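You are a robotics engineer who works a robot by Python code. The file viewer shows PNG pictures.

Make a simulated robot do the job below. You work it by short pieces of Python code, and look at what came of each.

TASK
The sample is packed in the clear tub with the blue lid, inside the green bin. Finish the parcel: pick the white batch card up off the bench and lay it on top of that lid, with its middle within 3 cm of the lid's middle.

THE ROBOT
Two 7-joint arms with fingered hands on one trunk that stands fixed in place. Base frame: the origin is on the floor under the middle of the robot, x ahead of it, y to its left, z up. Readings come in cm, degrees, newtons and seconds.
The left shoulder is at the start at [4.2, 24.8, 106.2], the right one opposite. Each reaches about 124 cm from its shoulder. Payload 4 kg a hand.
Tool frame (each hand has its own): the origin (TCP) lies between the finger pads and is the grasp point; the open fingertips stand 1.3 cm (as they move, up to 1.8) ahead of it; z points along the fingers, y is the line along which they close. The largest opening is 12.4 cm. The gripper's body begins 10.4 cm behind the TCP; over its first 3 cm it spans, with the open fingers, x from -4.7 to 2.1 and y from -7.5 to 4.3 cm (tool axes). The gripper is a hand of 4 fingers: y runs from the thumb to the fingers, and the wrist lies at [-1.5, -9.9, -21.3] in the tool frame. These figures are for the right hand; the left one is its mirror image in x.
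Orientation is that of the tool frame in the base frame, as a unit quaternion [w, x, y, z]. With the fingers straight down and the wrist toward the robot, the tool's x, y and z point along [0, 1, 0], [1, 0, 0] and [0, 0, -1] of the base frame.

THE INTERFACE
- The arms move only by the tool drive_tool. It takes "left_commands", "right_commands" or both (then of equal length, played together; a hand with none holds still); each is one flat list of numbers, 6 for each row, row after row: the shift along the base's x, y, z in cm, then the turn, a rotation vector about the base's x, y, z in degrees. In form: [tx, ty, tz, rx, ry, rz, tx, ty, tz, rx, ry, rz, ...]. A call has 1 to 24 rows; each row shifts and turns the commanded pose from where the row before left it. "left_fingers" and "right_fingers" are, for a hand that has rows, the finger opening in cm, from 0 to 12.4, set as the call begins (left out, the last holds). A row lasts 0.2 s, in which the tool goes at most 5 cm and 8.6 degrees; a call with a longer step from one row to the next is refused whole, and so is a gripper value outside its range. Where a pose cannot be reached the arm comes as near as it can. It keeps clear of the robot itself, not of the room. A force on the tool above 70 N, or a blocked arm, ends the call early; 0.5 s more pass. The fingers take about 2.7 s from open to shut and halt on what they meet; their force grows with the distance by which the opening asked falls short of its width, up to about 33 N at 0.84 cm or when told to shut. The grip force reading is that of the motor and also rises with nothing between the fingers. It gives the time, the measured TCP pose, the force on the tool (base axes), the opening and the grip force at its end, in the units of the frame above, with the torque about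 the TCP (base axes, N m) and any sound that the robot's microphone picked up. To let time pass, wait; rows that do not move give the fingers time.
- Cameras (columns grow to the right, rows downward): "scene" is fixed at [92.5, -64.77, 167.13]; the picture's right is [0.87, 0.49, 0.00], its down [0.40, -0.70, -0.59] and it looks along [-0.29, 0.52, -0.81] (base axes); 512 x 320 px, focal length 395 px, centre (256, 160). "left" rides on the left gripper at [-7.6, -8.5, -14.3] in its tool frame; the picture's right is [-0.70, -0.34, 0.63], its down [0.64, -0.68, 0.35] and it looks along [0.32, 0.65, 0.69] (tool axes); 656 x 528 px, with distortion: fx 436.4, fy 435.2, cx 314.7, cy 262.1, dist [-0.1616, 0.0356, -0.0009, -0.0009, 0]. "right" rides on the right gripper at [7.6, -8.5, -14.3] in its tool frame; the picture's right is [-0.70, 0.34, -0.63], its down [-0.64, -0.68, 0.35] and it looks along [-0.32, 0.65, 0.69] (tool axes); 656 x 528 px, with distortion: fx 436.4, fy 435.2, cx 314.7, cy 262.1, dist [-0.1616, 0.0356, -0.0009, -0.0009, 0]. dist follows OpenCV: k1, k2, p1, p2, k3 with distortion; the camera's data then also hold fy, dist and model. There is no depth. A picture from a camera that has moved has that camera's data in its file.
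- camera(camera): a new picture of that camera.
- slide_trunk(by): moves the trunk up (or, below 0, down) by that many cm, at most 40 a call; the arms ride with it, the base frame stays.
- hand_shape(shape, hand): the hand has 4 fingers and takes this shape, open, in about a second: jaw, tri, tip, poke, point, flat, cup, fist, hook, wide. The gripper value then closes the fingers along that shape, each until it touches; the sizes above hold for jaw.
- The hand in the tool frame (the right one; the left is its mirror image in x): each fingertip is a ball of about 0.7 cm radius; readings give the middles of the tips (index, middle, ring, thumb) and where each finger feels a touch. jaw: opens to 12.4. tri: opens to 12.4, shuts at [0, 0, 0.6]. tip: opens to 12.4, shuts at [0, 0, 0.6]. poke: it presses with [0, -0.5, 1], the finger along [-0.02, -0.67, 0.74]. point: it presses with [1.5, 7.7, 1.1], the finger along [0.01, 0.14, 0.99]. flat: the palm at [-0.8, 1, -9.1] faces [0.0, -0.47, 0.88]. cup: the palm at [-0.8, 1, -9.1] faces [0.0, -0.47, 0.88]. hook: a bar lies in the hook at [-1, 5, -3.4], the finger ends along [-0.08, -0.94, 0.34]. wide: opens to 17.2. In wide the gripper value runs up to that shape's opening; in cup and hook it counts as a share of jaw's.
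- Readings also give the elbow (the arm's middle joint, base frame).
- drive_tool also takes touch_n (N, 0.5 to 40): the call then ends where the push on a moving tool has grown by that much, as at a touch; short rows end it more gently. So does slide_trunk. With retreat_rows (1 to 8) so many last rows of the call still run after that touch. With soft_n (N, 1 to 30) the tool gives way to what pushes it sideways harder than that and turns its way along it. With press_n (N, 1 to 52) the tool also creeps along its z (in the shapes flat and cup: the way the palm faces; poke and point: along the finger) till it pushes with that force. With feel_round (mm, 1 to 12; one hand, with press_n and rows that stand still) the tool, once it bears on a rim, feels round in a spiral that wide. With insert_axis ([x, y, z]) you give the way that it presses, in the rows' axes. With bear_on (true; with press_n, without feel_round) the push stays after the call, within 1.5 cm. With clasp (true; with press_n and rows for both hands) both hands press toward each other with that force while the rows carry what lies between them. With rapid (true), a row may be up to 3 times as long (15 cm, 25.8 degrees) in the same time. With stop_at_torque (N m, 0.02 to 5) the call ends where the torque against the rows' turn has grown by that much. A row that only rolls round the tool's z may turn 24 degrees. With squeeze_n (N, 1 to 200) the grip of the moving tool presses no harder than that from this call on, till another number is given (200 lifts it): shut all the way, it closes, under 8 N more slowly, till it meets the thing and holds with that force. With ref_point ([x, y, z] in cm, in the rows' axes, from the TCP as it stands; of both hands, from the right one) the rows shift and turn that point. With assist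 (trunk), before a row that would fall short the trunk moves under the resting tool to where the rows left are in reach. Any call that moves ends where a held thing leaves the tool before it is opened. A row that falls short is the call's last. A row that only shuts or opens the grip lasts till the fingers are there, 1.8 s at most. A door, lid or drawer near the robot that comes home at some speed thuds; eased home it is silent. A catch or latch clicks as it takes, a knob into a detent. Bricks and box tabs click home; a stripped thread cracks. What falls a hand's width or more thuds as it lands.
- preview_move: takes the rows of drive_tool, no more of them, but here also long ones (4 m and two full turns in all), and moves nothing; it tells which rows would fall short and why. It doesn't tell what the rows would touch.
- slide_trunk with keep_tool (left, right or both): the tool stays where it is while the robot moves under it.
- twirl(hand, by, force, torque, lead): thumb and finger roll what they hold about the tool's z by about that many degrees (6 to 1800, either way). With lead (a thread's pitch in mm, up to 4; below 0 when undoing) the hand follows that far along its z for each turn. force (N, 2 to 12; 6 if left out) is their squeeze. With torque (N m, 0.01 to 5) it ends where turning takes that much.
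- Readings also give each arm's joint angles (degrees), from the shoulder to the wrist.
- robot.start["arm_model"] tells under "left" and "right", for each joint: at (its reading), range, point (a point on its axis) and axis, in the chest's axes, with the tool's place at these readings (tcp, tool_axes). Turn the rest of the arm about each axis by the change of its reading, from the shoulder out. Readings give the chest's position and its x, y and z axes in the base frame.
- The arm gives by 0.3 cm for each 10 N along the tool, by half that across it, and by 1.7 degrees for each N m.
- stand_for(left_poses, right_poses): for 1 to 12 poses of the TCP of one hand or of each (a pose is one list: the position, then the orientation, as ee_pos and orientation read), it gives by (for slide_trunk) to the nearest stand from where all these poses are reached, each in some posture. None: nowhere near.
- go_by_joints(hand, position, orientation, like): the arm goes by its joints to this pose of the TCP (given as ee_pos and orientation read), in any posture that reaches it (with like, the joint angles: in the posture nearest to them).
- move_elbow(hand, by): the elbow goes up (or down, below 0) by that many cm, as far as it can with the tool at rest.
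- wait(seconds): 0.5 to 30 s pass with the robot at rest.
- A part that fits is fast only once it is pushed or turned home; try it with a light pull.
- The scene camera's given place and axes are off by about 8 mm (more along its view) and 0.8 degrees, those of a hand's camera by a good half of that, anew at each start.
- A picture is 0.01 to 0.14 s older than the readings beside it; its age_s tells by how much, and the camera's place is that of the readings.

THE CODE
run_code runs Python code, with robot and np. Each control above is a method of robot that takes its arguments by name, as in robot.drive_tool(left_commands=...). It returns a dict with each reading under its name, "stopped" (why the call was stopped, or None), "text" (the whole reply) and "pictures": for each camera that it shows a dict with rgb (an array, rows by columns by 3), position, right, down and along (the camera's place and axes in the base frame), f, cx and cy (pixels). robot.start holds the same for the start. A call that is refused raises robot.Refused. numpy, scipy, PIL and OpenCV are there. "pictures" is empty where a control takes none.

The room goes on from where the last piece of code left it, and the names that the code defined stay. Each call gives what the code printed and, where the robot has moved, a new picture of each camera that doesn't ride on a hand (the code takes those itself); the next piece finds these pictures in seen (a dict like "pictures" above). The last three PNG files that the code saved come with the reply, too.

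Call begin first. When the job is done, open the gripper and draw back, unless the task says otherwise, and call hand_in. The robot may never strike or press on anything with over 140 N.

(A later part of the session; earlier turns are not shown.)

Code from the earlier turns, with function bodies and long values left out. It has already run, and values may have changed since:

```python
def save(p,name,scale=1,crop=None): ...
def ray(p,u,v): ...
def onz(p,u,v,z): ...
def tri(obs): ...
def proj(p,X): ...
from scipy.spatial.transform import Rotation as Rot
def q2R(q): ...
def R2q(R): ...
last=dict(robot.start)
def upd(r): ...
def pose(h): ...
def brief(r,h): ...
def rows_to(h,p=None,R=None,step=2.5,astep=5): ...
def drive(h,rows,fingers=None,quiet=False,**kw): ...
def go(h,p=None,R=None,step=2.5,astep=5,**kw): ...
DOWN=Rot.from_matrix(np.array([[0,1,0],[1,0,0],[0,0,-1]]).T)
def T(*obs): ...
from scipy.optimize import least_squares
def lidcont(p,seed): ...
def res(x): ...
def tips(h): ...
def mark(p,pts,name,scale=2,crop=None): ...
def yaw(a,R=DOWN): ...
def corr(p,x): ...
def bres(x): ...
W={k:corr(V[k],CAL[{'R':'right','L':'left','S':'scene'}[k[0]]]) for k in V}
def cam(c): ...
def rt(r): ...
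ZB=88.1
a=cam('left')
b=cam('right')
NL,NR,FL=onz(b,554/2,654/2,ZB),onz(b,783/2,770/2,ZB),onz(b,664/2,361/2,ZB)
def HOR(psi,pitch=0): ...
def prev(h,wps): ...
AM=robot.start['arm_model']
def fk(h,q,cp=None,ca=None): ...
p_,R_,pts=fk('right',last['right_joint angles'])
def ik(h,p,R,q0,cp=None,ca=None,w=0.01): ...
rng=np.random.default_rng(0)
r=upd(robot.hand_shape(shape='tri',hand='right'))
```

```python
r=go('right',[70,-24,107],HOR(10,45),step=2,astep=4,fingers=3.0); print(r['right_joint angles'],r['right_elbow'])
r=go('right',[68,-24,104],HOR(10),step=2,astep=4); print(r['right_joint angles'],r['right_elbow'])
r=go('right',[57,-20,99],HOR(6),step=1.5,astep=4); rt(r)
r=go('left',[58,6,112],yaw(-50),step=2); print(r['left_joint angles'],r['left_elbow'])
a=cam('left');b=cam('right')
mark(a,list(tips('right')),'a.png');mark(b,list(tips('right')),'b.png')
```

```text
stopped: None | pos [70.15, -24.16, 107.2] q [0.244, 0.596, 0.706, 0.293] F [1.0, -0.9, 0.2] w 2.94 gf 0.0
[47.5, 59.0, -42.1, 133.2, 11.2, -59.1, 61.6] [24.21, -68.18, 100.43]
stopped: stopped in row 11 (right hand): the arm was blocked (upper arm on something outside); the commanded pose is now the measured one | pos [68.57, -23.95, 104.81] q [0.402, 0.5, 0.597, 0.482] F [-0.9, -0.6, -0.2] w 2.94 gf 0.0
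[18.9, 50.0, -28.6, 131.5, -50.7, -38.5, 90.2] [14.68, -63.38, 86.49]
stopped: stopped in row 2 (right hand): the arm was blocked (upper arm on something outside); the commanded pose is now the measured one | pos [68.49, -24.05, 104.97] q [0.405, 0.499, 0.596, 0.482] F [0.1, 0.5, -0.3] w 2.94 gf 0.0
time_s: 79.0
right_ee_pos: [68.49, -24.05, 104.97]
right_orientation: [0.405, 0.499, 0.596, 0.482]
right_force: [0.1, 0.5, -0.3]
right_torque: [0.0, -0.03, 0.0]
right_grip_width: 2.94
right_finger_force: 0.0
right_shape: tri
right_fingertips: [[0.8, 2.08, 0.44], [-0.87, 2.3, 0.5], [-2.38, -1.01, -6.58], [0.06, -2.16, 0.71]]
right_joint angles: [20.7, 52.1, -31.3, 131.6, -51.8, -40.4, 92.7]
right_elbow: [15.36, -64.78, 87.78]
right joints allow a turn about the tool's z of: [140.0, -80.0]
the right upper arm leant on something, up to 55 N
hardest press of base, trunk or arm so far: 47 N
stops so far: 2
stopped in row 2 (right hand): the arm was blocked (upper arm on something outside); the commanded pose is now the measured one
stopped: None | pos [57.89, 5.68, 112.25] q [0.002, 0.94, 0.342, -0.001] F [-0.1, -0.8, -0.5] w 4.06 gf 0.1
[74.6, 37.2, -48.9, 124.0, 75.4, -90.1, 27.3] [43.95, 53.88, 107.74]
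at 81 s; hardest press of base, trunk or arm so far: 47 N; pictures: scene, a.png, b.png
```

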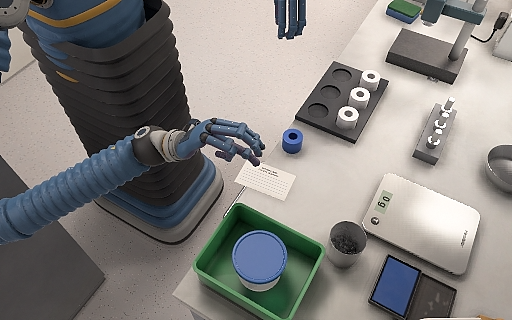

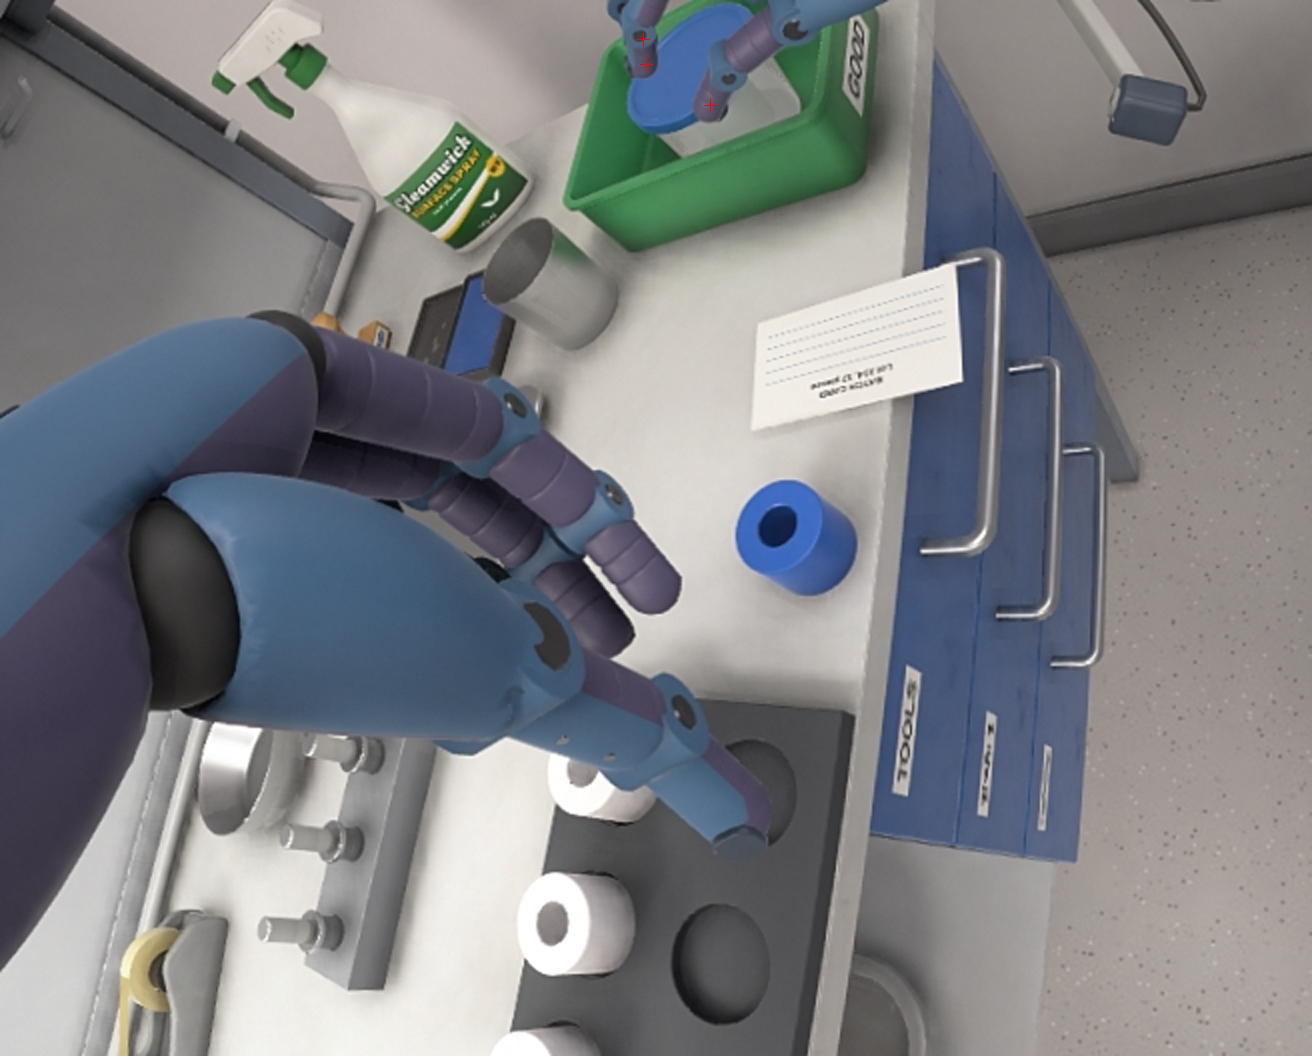

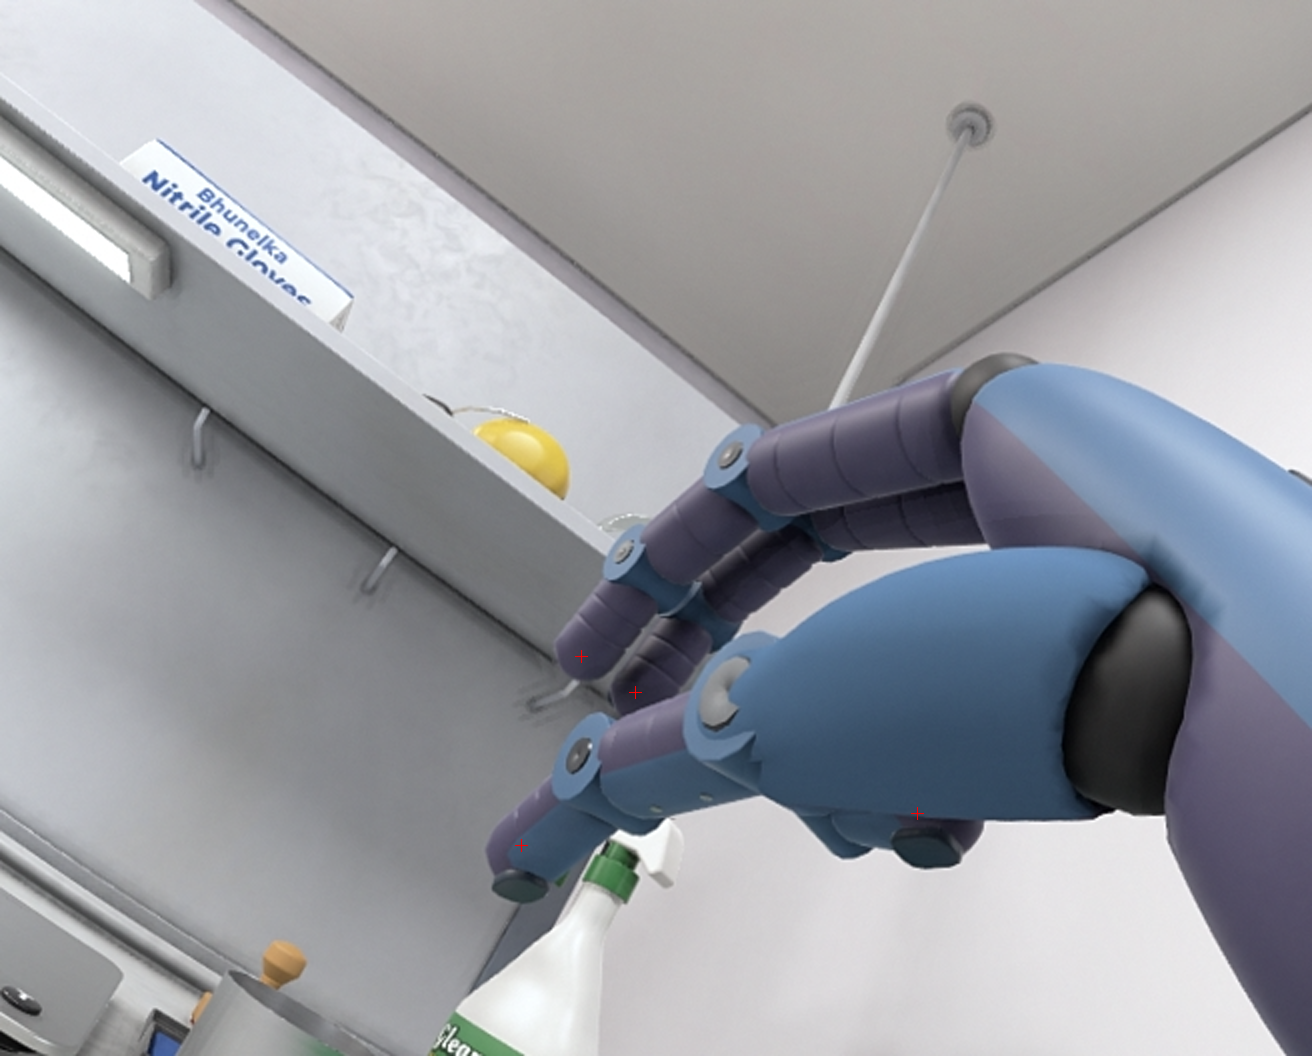

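```python
_drive=drive
def drive(h,rows,fingers=None,quiet=False,**kw):
    r=_drive(h,rows,fingers,quiet,**kw)
    if r['stopped'] and not ('touch_n' in kw and 'as much as was asked' in r['stopped']): raise RuntimeError(r['stopped'])
    return r
r=upd(robot.move_elbow(hand='right',by=12)); rt(r)
s=cam('scene')
pts=[[5.5,-45,z] for z in range(0,130,10)]
mark(s,pts,'a.png',3)
print([onz(a,u/2,v/2,0).round(0) for u,v in [(1312,205),(1312,600),(1050,255)]])
```

```text
time_s: 82.7
right_ee_pos: [68.49, -24.05, 104.99]
right_orientation: [0.405, 0.499, 0.595, 0.482]
right_force: [-0.5, 0.6, -0.1]
right_torque: [0.01, 0.02, -0.04]
right_grip_width: 2.94
right_finger_force: 0.1
right_shape: tri
right_fingertips: [[0.8, 2.08, 0.44], [-0.87, 2.3, 0.5], [-2.38, -1.01, -6.58], [0.06, -2.16, 0.71]]
right_joint angles: [41.6, 63.5, -57.8, 131.6, -55.1, -54.2, 106.4]
right_elbow: [19.58, -69.97, 99.75]
hardest press of base, trunk or arm so far: 47 N
stops so far: 2
[array([ 41., -88.,  -0.]), array([ 46., -27.,   0.]), array([ 81., -88.,   0.])]
at 83 s; hardest press of base, trunk or arm so far: 47 N; pictures: scene, a.png
```

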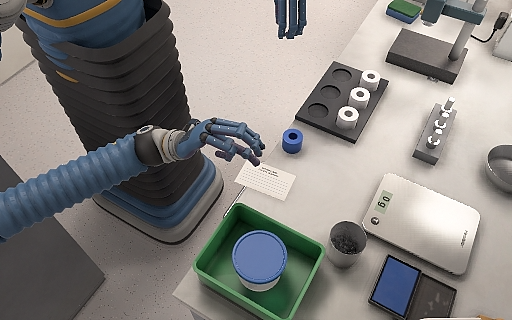

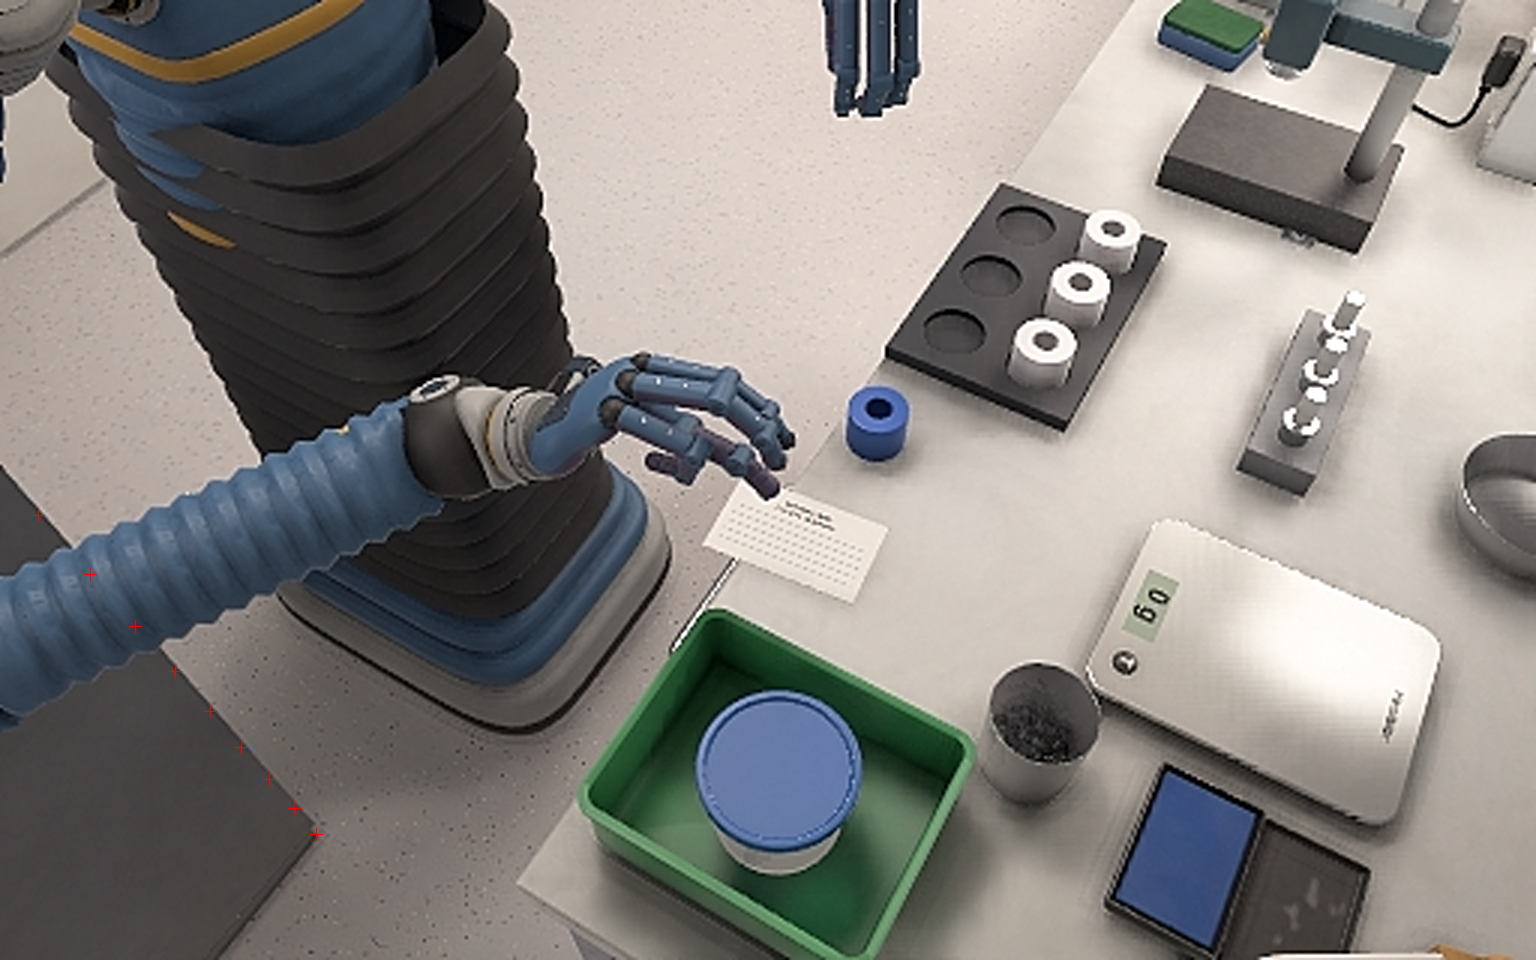

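```python
prev('left',[([56,6,114],yaw(-85,DOWN)),([54,6,116],yaw(-115,DOWN))])
r=go('left',[56,6,114],yaw(-85),step=2); print(r['left_joint angles'],r['left_elbow'])
r=go('left',[54,6,116],yaw(-115),step=2); print(r['left_joint angles'],r['left_elbow'])
a=cam('left')
mark(a,[[5.5,-45,z] for z in range(0,130,10)],'a.png')
```

```text
every row is in reach
left fingertips at the last pose, as now bent (base frame): [[52.1, 4.2, 115.4], [53.6, 3.4, 115.5], [55.0, 2.7, 115.9], [55.1, 8.8, 115.2]]
stopped: None | pos [55.86, 6.18, 113.7] q [0.0, 0.999, 0.042, 0.001] F [0.0, 0.4, 0.4] w 4.06 gf 0.1
[73.3, 35.5, -44.5, 118.8, 96.2, -90.1, -6.4] [44.25, 52.89, 106.53]
stopped: None | pos [53.97, 6.08, 116.26] q [0.001, 0.976, -0.217, 0.001] F [-0.5, -0.1, 0.4] w 4.06 gf 0.1
[74.3, 30.6, -42.5, 113.4, 111.4, -99.3, -29.5] [46.76, 48.8, 106.85]
at 87 s; hardest press of base, trunk or arm so far: 47 N; pictures: scene, a.png
```

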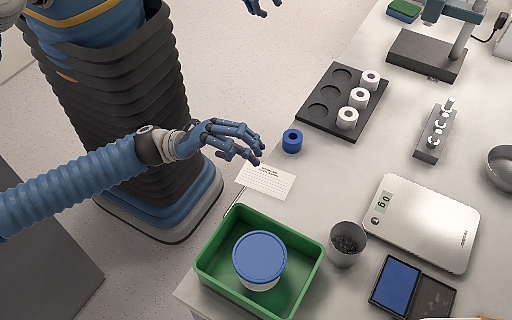

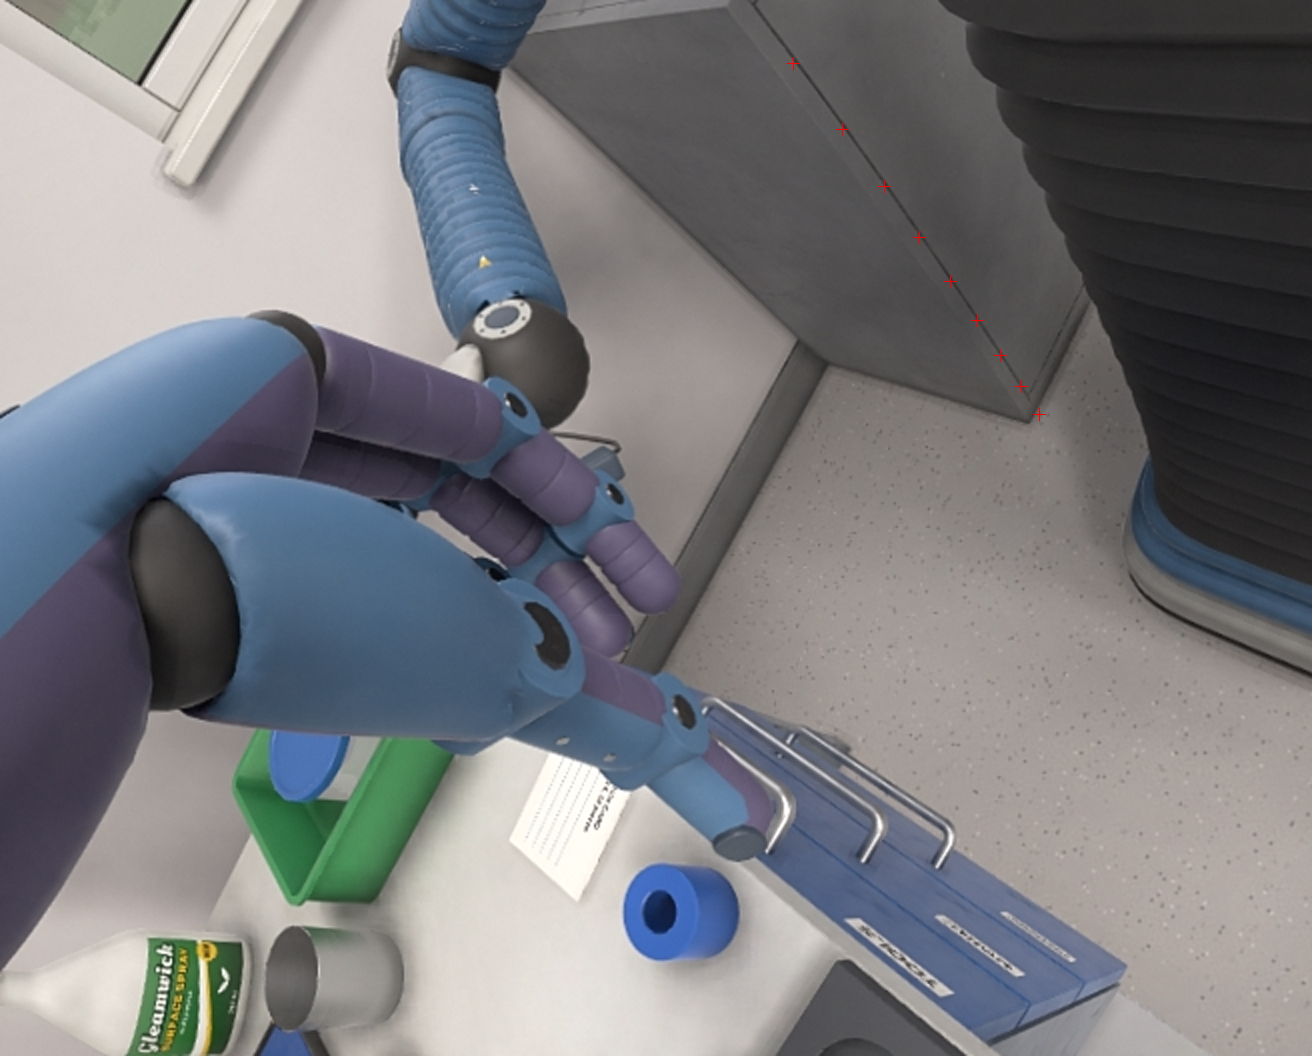

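```python
B=onz(a,1029/2,421/2,0);print('base corner',B, onz(a,828/2,365/2,0))
def onx(p,u,v,x):
    o,d=ray(p,u,v); return o+d*(x-o[0])/d[0]
print('top',onx(a,728/2,8/2,B[0]),onx(a,540/2,35/2,B[0]))
def clear(q,cp=None,ca=None):
    pts=fk('right',q,cp,ca)[2]
    S=np.r_[np.linspace(pts[1],pts[3],20),np.linspace(pts[3],pts[5],10)]
    d=np.linalg.norm(np.c_[np.maximum(S[:,0]-7.5,0),np.maximum(S[:,1]+45,0),np.maximum(S[:,2]-91,0)],axis=1)
    return d.min().round(1),(pts[3][1]+88).round(1)
print('at the bump',clear([18.9, 50.0, -28.6, 131.5, -50.7, -38.5, 90.2]),'now',clear(last['right_joint angles']))
def ik_el(h,p,R,q0,ez,cp=None,ca=None):
    rg=np.array(AM[h]['range'],float)
    def f(q):
        a,b,P_=fk(h,q,cp,ca);return np.r_[a-p,(b*R.inv()).as_rotvec(degrees=True)*.5,0.3*(P_[3][2]-ez)]
    s=least_squares(f,np.clip(q0,rg[:,0]+1,rg[:,1]-1),bounds=(rg[:,0],rg[:,1]));return s.x,np.linalg.norm(s.fun[:6])
for name,p,R in [('pre',[57,-19.3,88.1],HOR(6)),('grasp',[62,-18.6,88.1],HOR(6)),('pre25',[57,-21,88.1],HOR(25)),('grasp25',[62,-18.6,88.1],HOR(25)),('up',[62,-18.6,102],HOR(6)),('place',[71,-39,100],HOR(6,15)),('place25',[71,-41,100],HOR(25,15))]:
    for ez in (85,92,99,106):
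        q,e=ik_el('right',np.array(p),R,np.array(last['right_joint angles']),ez)
        print(name,ez,q.round(0),round(e,2),fk('right',q)[2][3].round(0),clear(q))
```

```text
base corner [  7.06990228 -46.03807144   0.        ] [  7.87457007 -88.86433259   0.        ]
top [  7.06990228 -45.48395514  89.25300902] [  7.06990228 -77.74791562  88.85582803]
at the bump (np.float64(4.9), np.float64(24.6)) now (np.float64(14.9), np.float64(18.2))
pre 85 [ 14.  51. -56. 125. -98. -66. 117.] 0.0 [ 11. -63.  85.] (np.float64(1.8), np.float64(24.5))
pre 92 [ 34.  56. -80. 125. -91. -80. 116.] 0.0 [ 19. -66.  92.] (np.float64(10.3), np.float64(22.0))
pre 99 [  57.   56. -107.  125.  -85.  -93.  116.] 0.0 [ 27. -66.  99.] (np.float64(18.5), np.float64(22.4))
pre 106 [  76.   49. -130.  125.  -79. -107.  118.] 0.0 [ 36. -62. 106.] (np.float64(24.1), np.float64(25.7))
grasp 85 [ 21.  50. -59. 120. -94. -65. 118.] 0.0 [ 15. -62.  85.] (np.float64(4.8), np.float64(25.7))
grasp 92 [ 39.  54. -81. 120. -88. -78. 117.] 0.0 [ 22. -65.  92.] (np.float64(12.4), np.float64(23.5))
grasp 99 [  59.   53. -105.  120.  -82.  -91.  119.] 0.0 [ 30. -64.  99.] (np.float64(19.3), np.float64(23.8))
grasp 106 [  76.   48. -126.  120.  -75. -103.  121.] 0.0 [ 37. -61. 106.] (np.float64(24.4), np.float64(26.6))
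pre25 85 [   1.   52.  -36.  122. -117.  -46.  149.] 0.0 [  4. -64.  85.] (np.float64(0.0), np.float64(23.6))
pre25 92 [  18.   61.  -58.  122. -107.  -59.  143.] 0.0 [ 11. -69.  92.] (np.float64(3.6), np.float64(19.5))
pre25 99 [ 42.  64. -87. 122. -99. -71. 140.] 0.0 [ 18. -70.  99.] (np.float64(13.6), np.float64(18.0))
pre25 106 [  69.   61. -119.  122.  -93.  -84.  139.] 0.0 [ 26. -69. 106.] (np.float64(22.0), np.float64(19.2))
grasp25 85 [  13.   51.  -45.  118. -112.  -48.  146.] 0.0 [ 11. -64.  85.] (np.float64(1.6), np.float64(24.5))
grasp25 92 [  29.   58.  -67.  118. -102.  -60.  142.] 0.0 [ 17. -67.  92.] (np.float64(8.8), np.float64(21.2))
grasp25 99 [ 51.  60. -93. 118. -95. -72. 140.] 0.0 [ 24. -68.  99.] (np.float64(16.8), np.float64(20.3))
grasp25 106 [  72.   56. -119.  118.  -88.  -84.  139.] 0.0 [ 31. -66. 106.] (np.float64(23.0), np.float64(21.8))
up 85 [ 20.  49. -45. 132. -80. -55. 103.] 0.0 [ 15. -62.  85.] (np.float64(4.9), np.float64(25.8))
up 92 [ 34.  55. -62. 132. -77. -66. 106.] 0.0 [ 20. -66.  92.] (np.float64(10.9), np.float64(22.4))
up 99 [ 51.  58. -82. 132. -75. -76. 108.] 0.0 [ 25. -67.  99.] (np.float64(17.3), np.float64(20.9))
up 106 [  69.   58. -103.  132.  -71.  -86.  112.] 0.0 [ 30. -67. 106.] (np.float64(22.8), np.float64(21.0))
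place 85 [  4.  50.  -8. 122. -56. -24. 101.] 0.0 [  6. -64.  85.] (np.float64(0.0), np.float64(23.8))
place 92 [  8.  60. -18. 122. -61. -33. 112.] 0.0 [  8. -69.  92.] (np.float64(1.1), np.float64(18.9))
place 99 [ 17.  68. -32. 122. -63. -42. 120.] 0.0 [ 10. -72.  99.] (np.float64(8.4), np.float64(15.8))
place 106 [ 36.  75. -56. 122. -62. -51. 126.] 0.0 [ 13. -74. 106.] (np.float64(15.9), np.float64(14.0))
place25 85 [   3.   55.   -4.  116. -116.  -10.  172.] 1.44 [  5. -67.  88.] (np.float64(0.0), np.float64(21.1))
place25 92 [   4.   61.   -9.  115. -112.  -16.  172.] 0.56 [  6. -70.  93.] (np.float64(2.0), np.float64(18.1))
place25 99 [   8.   69.  -18.  114. -105.  -24.  170.] 0.0 [  7. -73.  99.] (np.float64(8.0), np.float64(15.4))
place25 106 [ 22.  76. -38. 114. -96. -34. 166.] 0.0 [  9. -75. 106.] (np.float64(15.1), np.float64(13.3))
at 87 s; hardest press of base, trunk or arm so far: 47 N; pictures: none, as the robot has not moved
```

```python
def ony(p,u,v,y):
    o,d=ray(p,u,v); return o+d*(y-o[1])/d[1]
print('sill',ony(a,178/2,180/2,-87),ony(a,290/2,5/2,-87))
def guard():
    e=last['right_elbow']; c=clear(last['right_joint angles'])
    if e[2]<101.5 and c[0]<22:
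        r=upd(robot.move_elbow(hand='right',by=105-e[2]))
        if r['stopped']: raise RuntimeError(r['stopped'])
        e=last['right_elbow']; c=clear(last['right_joint angles'])
    if c[0]<12 or c[1]<12: raise RuntimeError('elbow near things %s %s'%(e,c))
    return e,c
def ggo(p,R,step=1.0,astep=2.0,chunk=3,**kw):
    rows=rows_to('right',p,R,step,astep)
    for i in range(0,len(rows),chunk):
        guard()
        r=drive('right',rows[i:i+chunk],quiet=True,**kw)
        print('   elbow',r['right_elbow'],[float(x) for x in clear(last['right_joint angles'])])
        if r['stopped']: break
    guard(); brief(r,'right'); return r
r=go('left',[58,6,112],yaw(-55),step=2)
r=ggo([66,-22,104],HOR(6))
r=ggo([56,-19.5,100],HOR(6))
print(last['right_joint angles'])
```

```text
sill [ 43.13632553 -87.         112.73604881] [ 20.27507573 -87.         112.02143444]
stopped: None | pos [58.24, 5.94, 111.84] q [-0.001, 0.953, 0.304, -0.003] F [0.6, -1.0, -0.1] w 4.06 gf 0.0
   elbow [22.52, -70.38, 103.47] [19.0, 17.9]
   elbow [23.66, -69.19, 101.71] [18.3, 19.0]
   elbow [23.76, -68.71, 101.03] [18.0, 19.4]
stopped: None | pos [65.92, -21.96, 103.93] q [0.472, 0.473, 0.527, 0.526] F [0.2, -0.7, 0.9] w 2.94 gf 0.1
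   elbow [25.07, -68.84, 103.92] [20.4, 19.2]
   elbow [24.8, -69.03, 102.81] [19.5, 19.3]
   elbow [24.27, -68.68, 102.04] [18.8, 19.3]
   elbow [23.55, -68.78, 100.76] [18.2, 19.3]
stopped: None | pos [56.08, -19.49, 100.04] q [0.471, 0.472, 0.527, 0.527] F [0.2, -0.1, -0.3] w 2.94 gf 0.1
[67.9, 60.5, -107.8, 137.8, -77.1, -90.4, 109.2]
at 100 s; hardest press of base, trunk or arm so far: 47 N; pictures: scene
```

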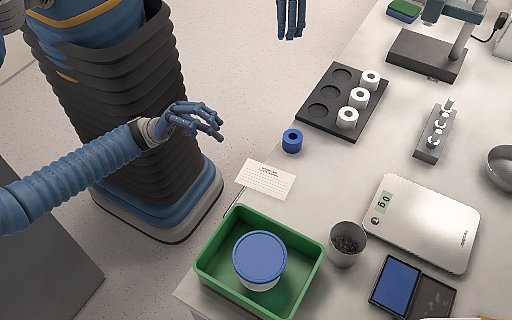

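```python
r=ggo([56.5,-19.3,88.1],HOR(6))
print(last['right_joint angles']); print(tips('right'))
a=cam('left');b=cam('right')
cardpts=[NL,NR,FL,NR+FL-NL]
mark(a,list(tips('right'))+cardpts,'a.png',3,(300,0,656,300));mark(b,list(tips('right'))+cardpts,'b.png')
```

```text
elbow [27.94, -67.83, 104.38] [21.4, 20.2]
   elbow [28.29, -67.31, 103.0] [20.8, 21.0]
   elbow [28.53, -66.24, 101.4] [20.3, 21.8]
   elbow [30.55, -64.82, 101.5] [21.0, 23.1]
stopped: None | pos [56.38, -19.21, 88.24] q [0.476, 0.472, 0.525, 0.525] F [0.8, 0.6, 0.1] w 2.94 gf 0.1
[64.3, 54.0, -116.3, 126.0, -83.9, -98.7, 115.1]
[[ 56.72751602 -18.3614716   90.31827625]
 [ 56.95633274 -20.01583184  90.54550984]
 [ 50.08085068 -22.25156804  87.21506991]
 [ 57.08925995 -19.08618898  86.08247337]]
at 105 s; hardest press of base, trunk or arm so far: 47 N; pictures: scene, a.png, b.png
```

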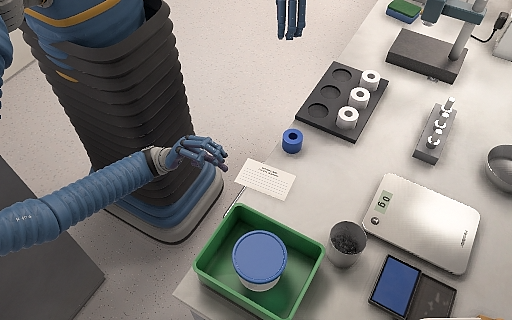

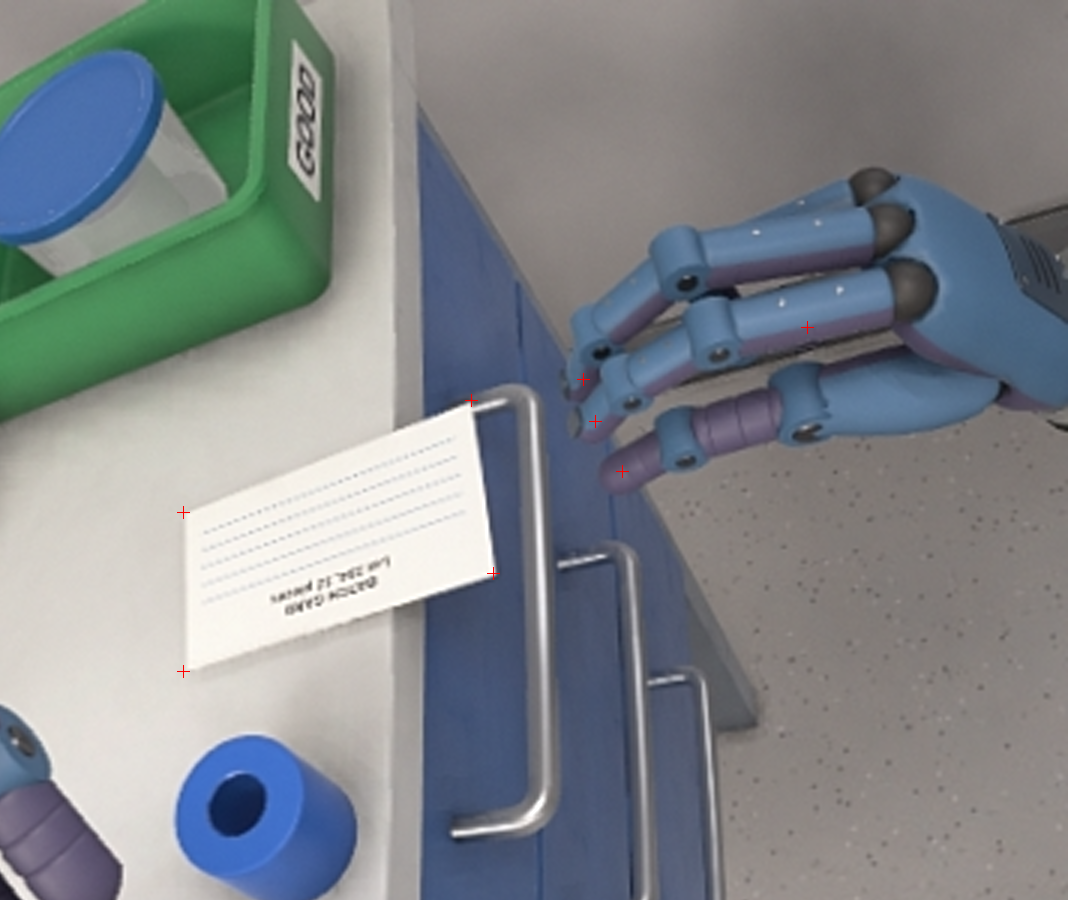

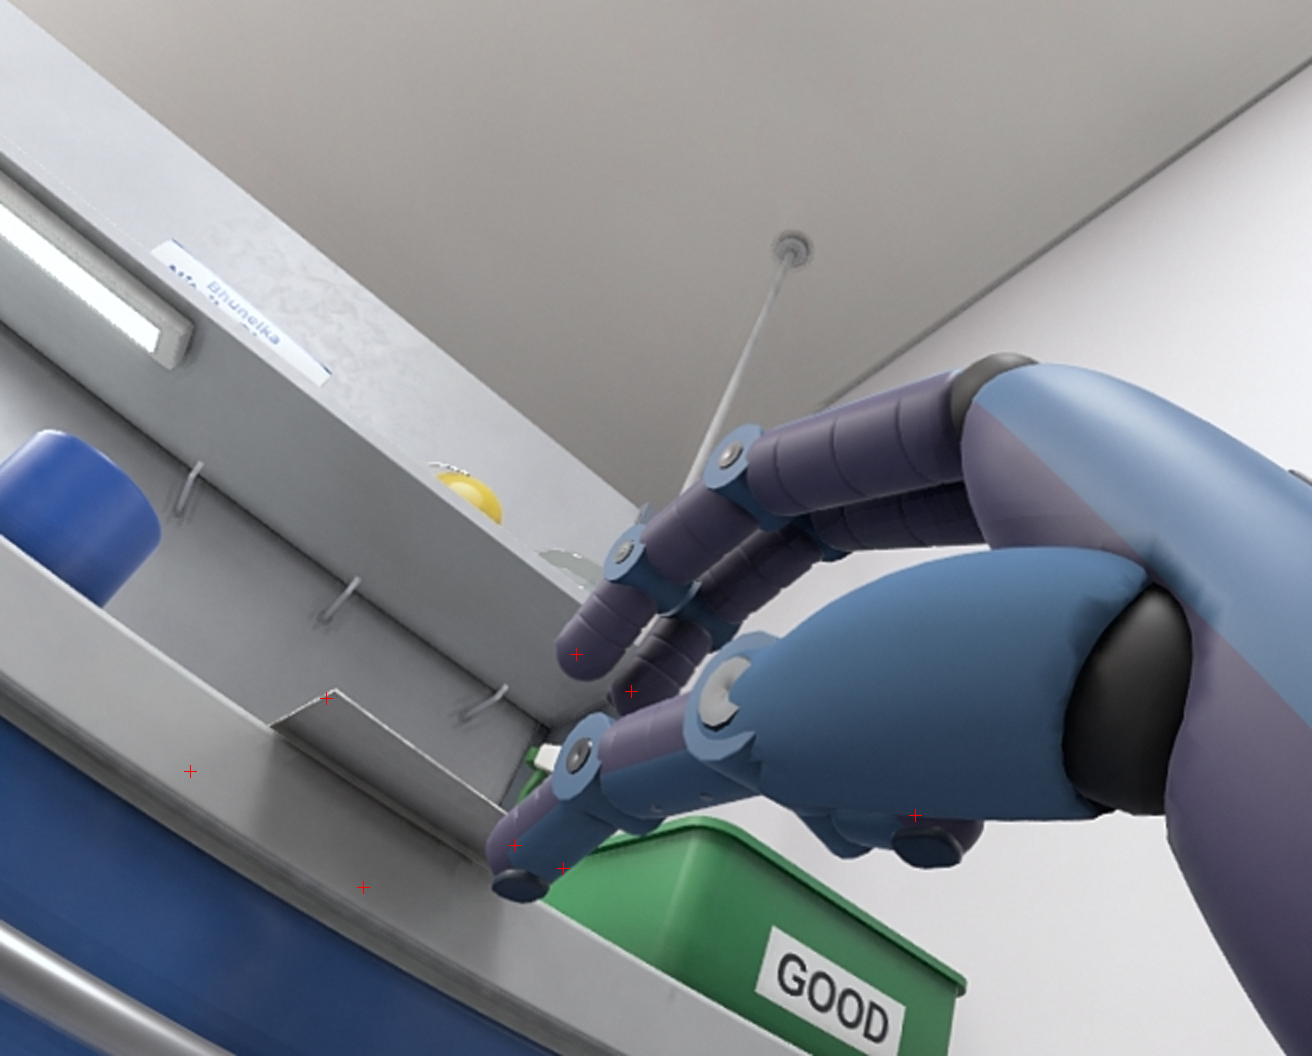

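```python
r=ggo([62.55,-18.6,88.15],HOR(6),step=0.6,chunk=12,touch_n=4)
print(tips('right'))
a=cam('left');b=cam('right')
mark(a,list(tips('right'))+cardpts,'a.png',3,(300,0,656,300));mark(b,list(tips('right'))+cardpts,'b.png',3,(100,230,450,528))
```

```text
elbow [32.7, -63.63, 101.79] [21.8, 24.7]
stopped: None | pos [62.59, -18.62, 88.14] q [0.472, 0.476, 0.523, 0.526] F [0.1, 0.3, 0.3] w 2.94 gf 0.1
[[ 62.94985686 -17.79414699  90.2252985 ]
 [ 63.17833267 -19.45105801  90.43349237]
 [ 56.28232862 -21.64468071  87.11750872]
 [ 63.28740179 -18.47367679  85.98001846]]
at 108 s; hardest press of base, trunk or arm so far: 47 N; pictures: scene, a.png, b.png
```

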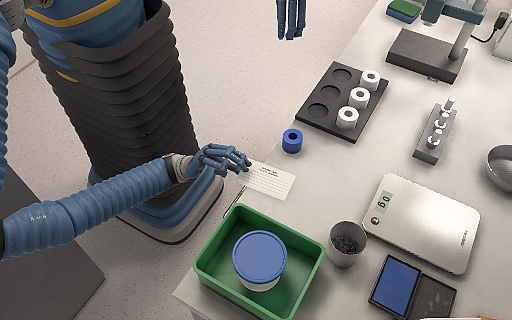

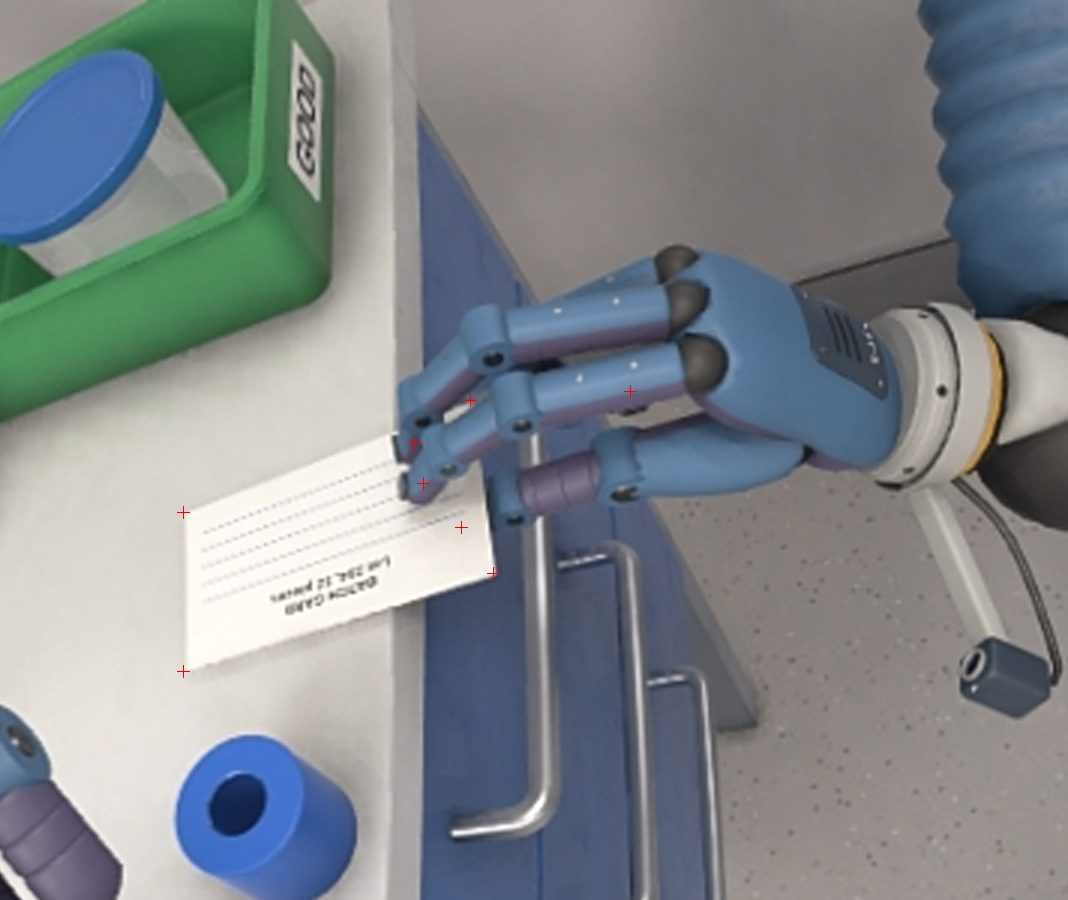

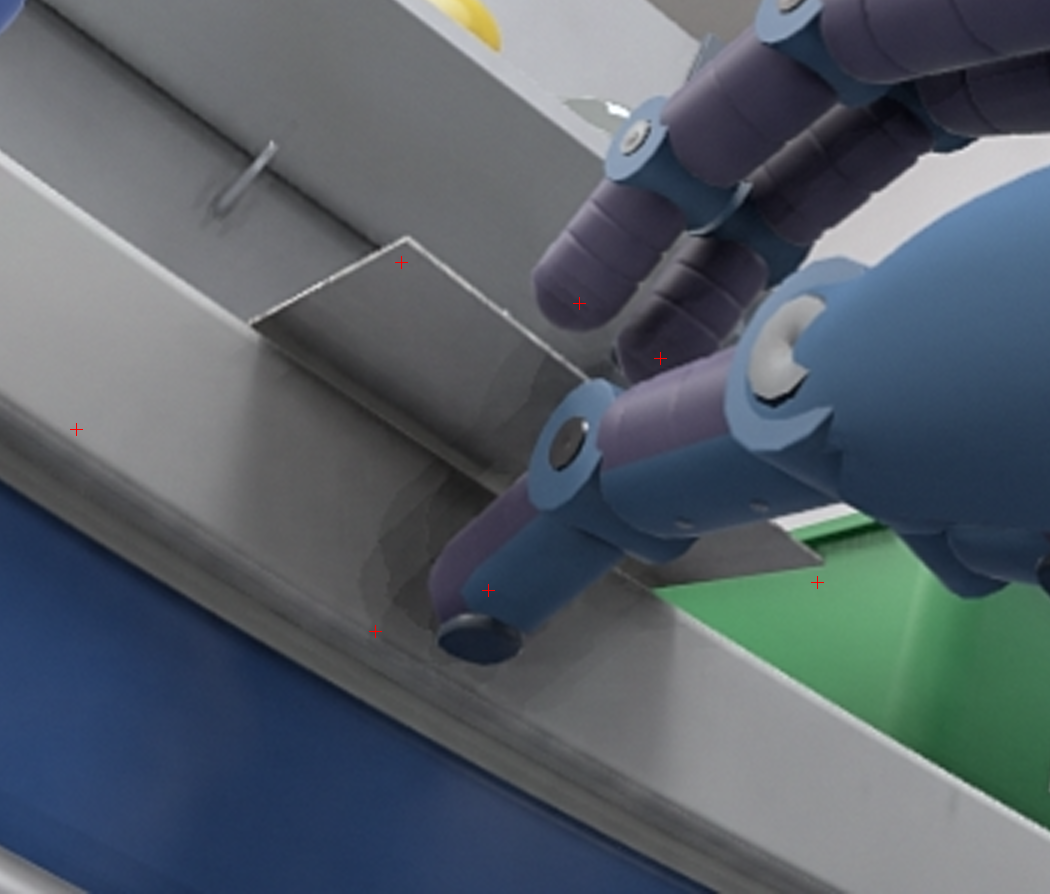

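```python
r=drive('right',[[0]*6]*4,fingers=1.0,squeeze_n=7); print(r['right_fingertips'],r.get('right_touch'))
b0=cam('right')
r=drive('right',[[0]*6]*8,fingers=0,squeeze_n=7); rt(r)
a=cam('left');b=cam('right')
mark(b0,cardpts,'c.png',3,(100,230,450,528))
mark(a,list(tips('right'))+cardpts,'a.png',3,(300,0,656,300));mark(b,list(tips('right'))+cardpts,'b.png',3,(100,230,450,528))
```

```text
stopped: None | pos [62.58, -18.64, 88.12] q [0.472, 0.476, 0.523, 0.526] F [-0.1, -0.3, -0.2] w 1.12 gf 0.0
[[0.89, 1.31, 0.49], [-0.86, 1.17, 0.5], [-2.4, -0.93, -6.68], [0.04, -1.22, 0.65]] None
stopped: None | pos [62.57, -18.63, 88.14] q [0.473, 0.474, 0.523, 0.527] F [0.5, 0.1, 0.6] w 0.18 gf 7.1
time_s: 111.9
right_ee_pos: [62.57, -18.63, 88.14]
right_orientation: [0.473, 0.474, 0.523, 0.527]
right_force: [0.5, 0.1, 0.6]
right_mean force: [0.07, 0.2, 0.5]
right_torque: [0.01, -0.13, 0.04]
right_grip_width: 0.18
right_finger_force: 7.1
right_shape: tri
right_fingertips: [[0.9, 0.78, 0.46], [-0.86, 0.79, 0.44], [-2.36, -0.55, -7.83], [0.0, -0.81, 0.64]]
right_touch: [[0.85, 0.34, 0.53], [-0.92, 0.35, 0.44], -, [0.26, 0.29, -0.89]]
right_joint angles: [66.6, 51.5, -113.8, 120.5, -79.0, -96.1, 119.0]
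right_elbow: [32.7, -63.63, 101.79]
right joints allow a turn about the tool's z of: [160.0, -250.0]
hardest press of base, trunk or arm so far: 47 N
stops so far: 2
at 112 s; hardest press of base, trunk or arm so far: 47 N; pictures: scene, c.png, a.png, b.png
```

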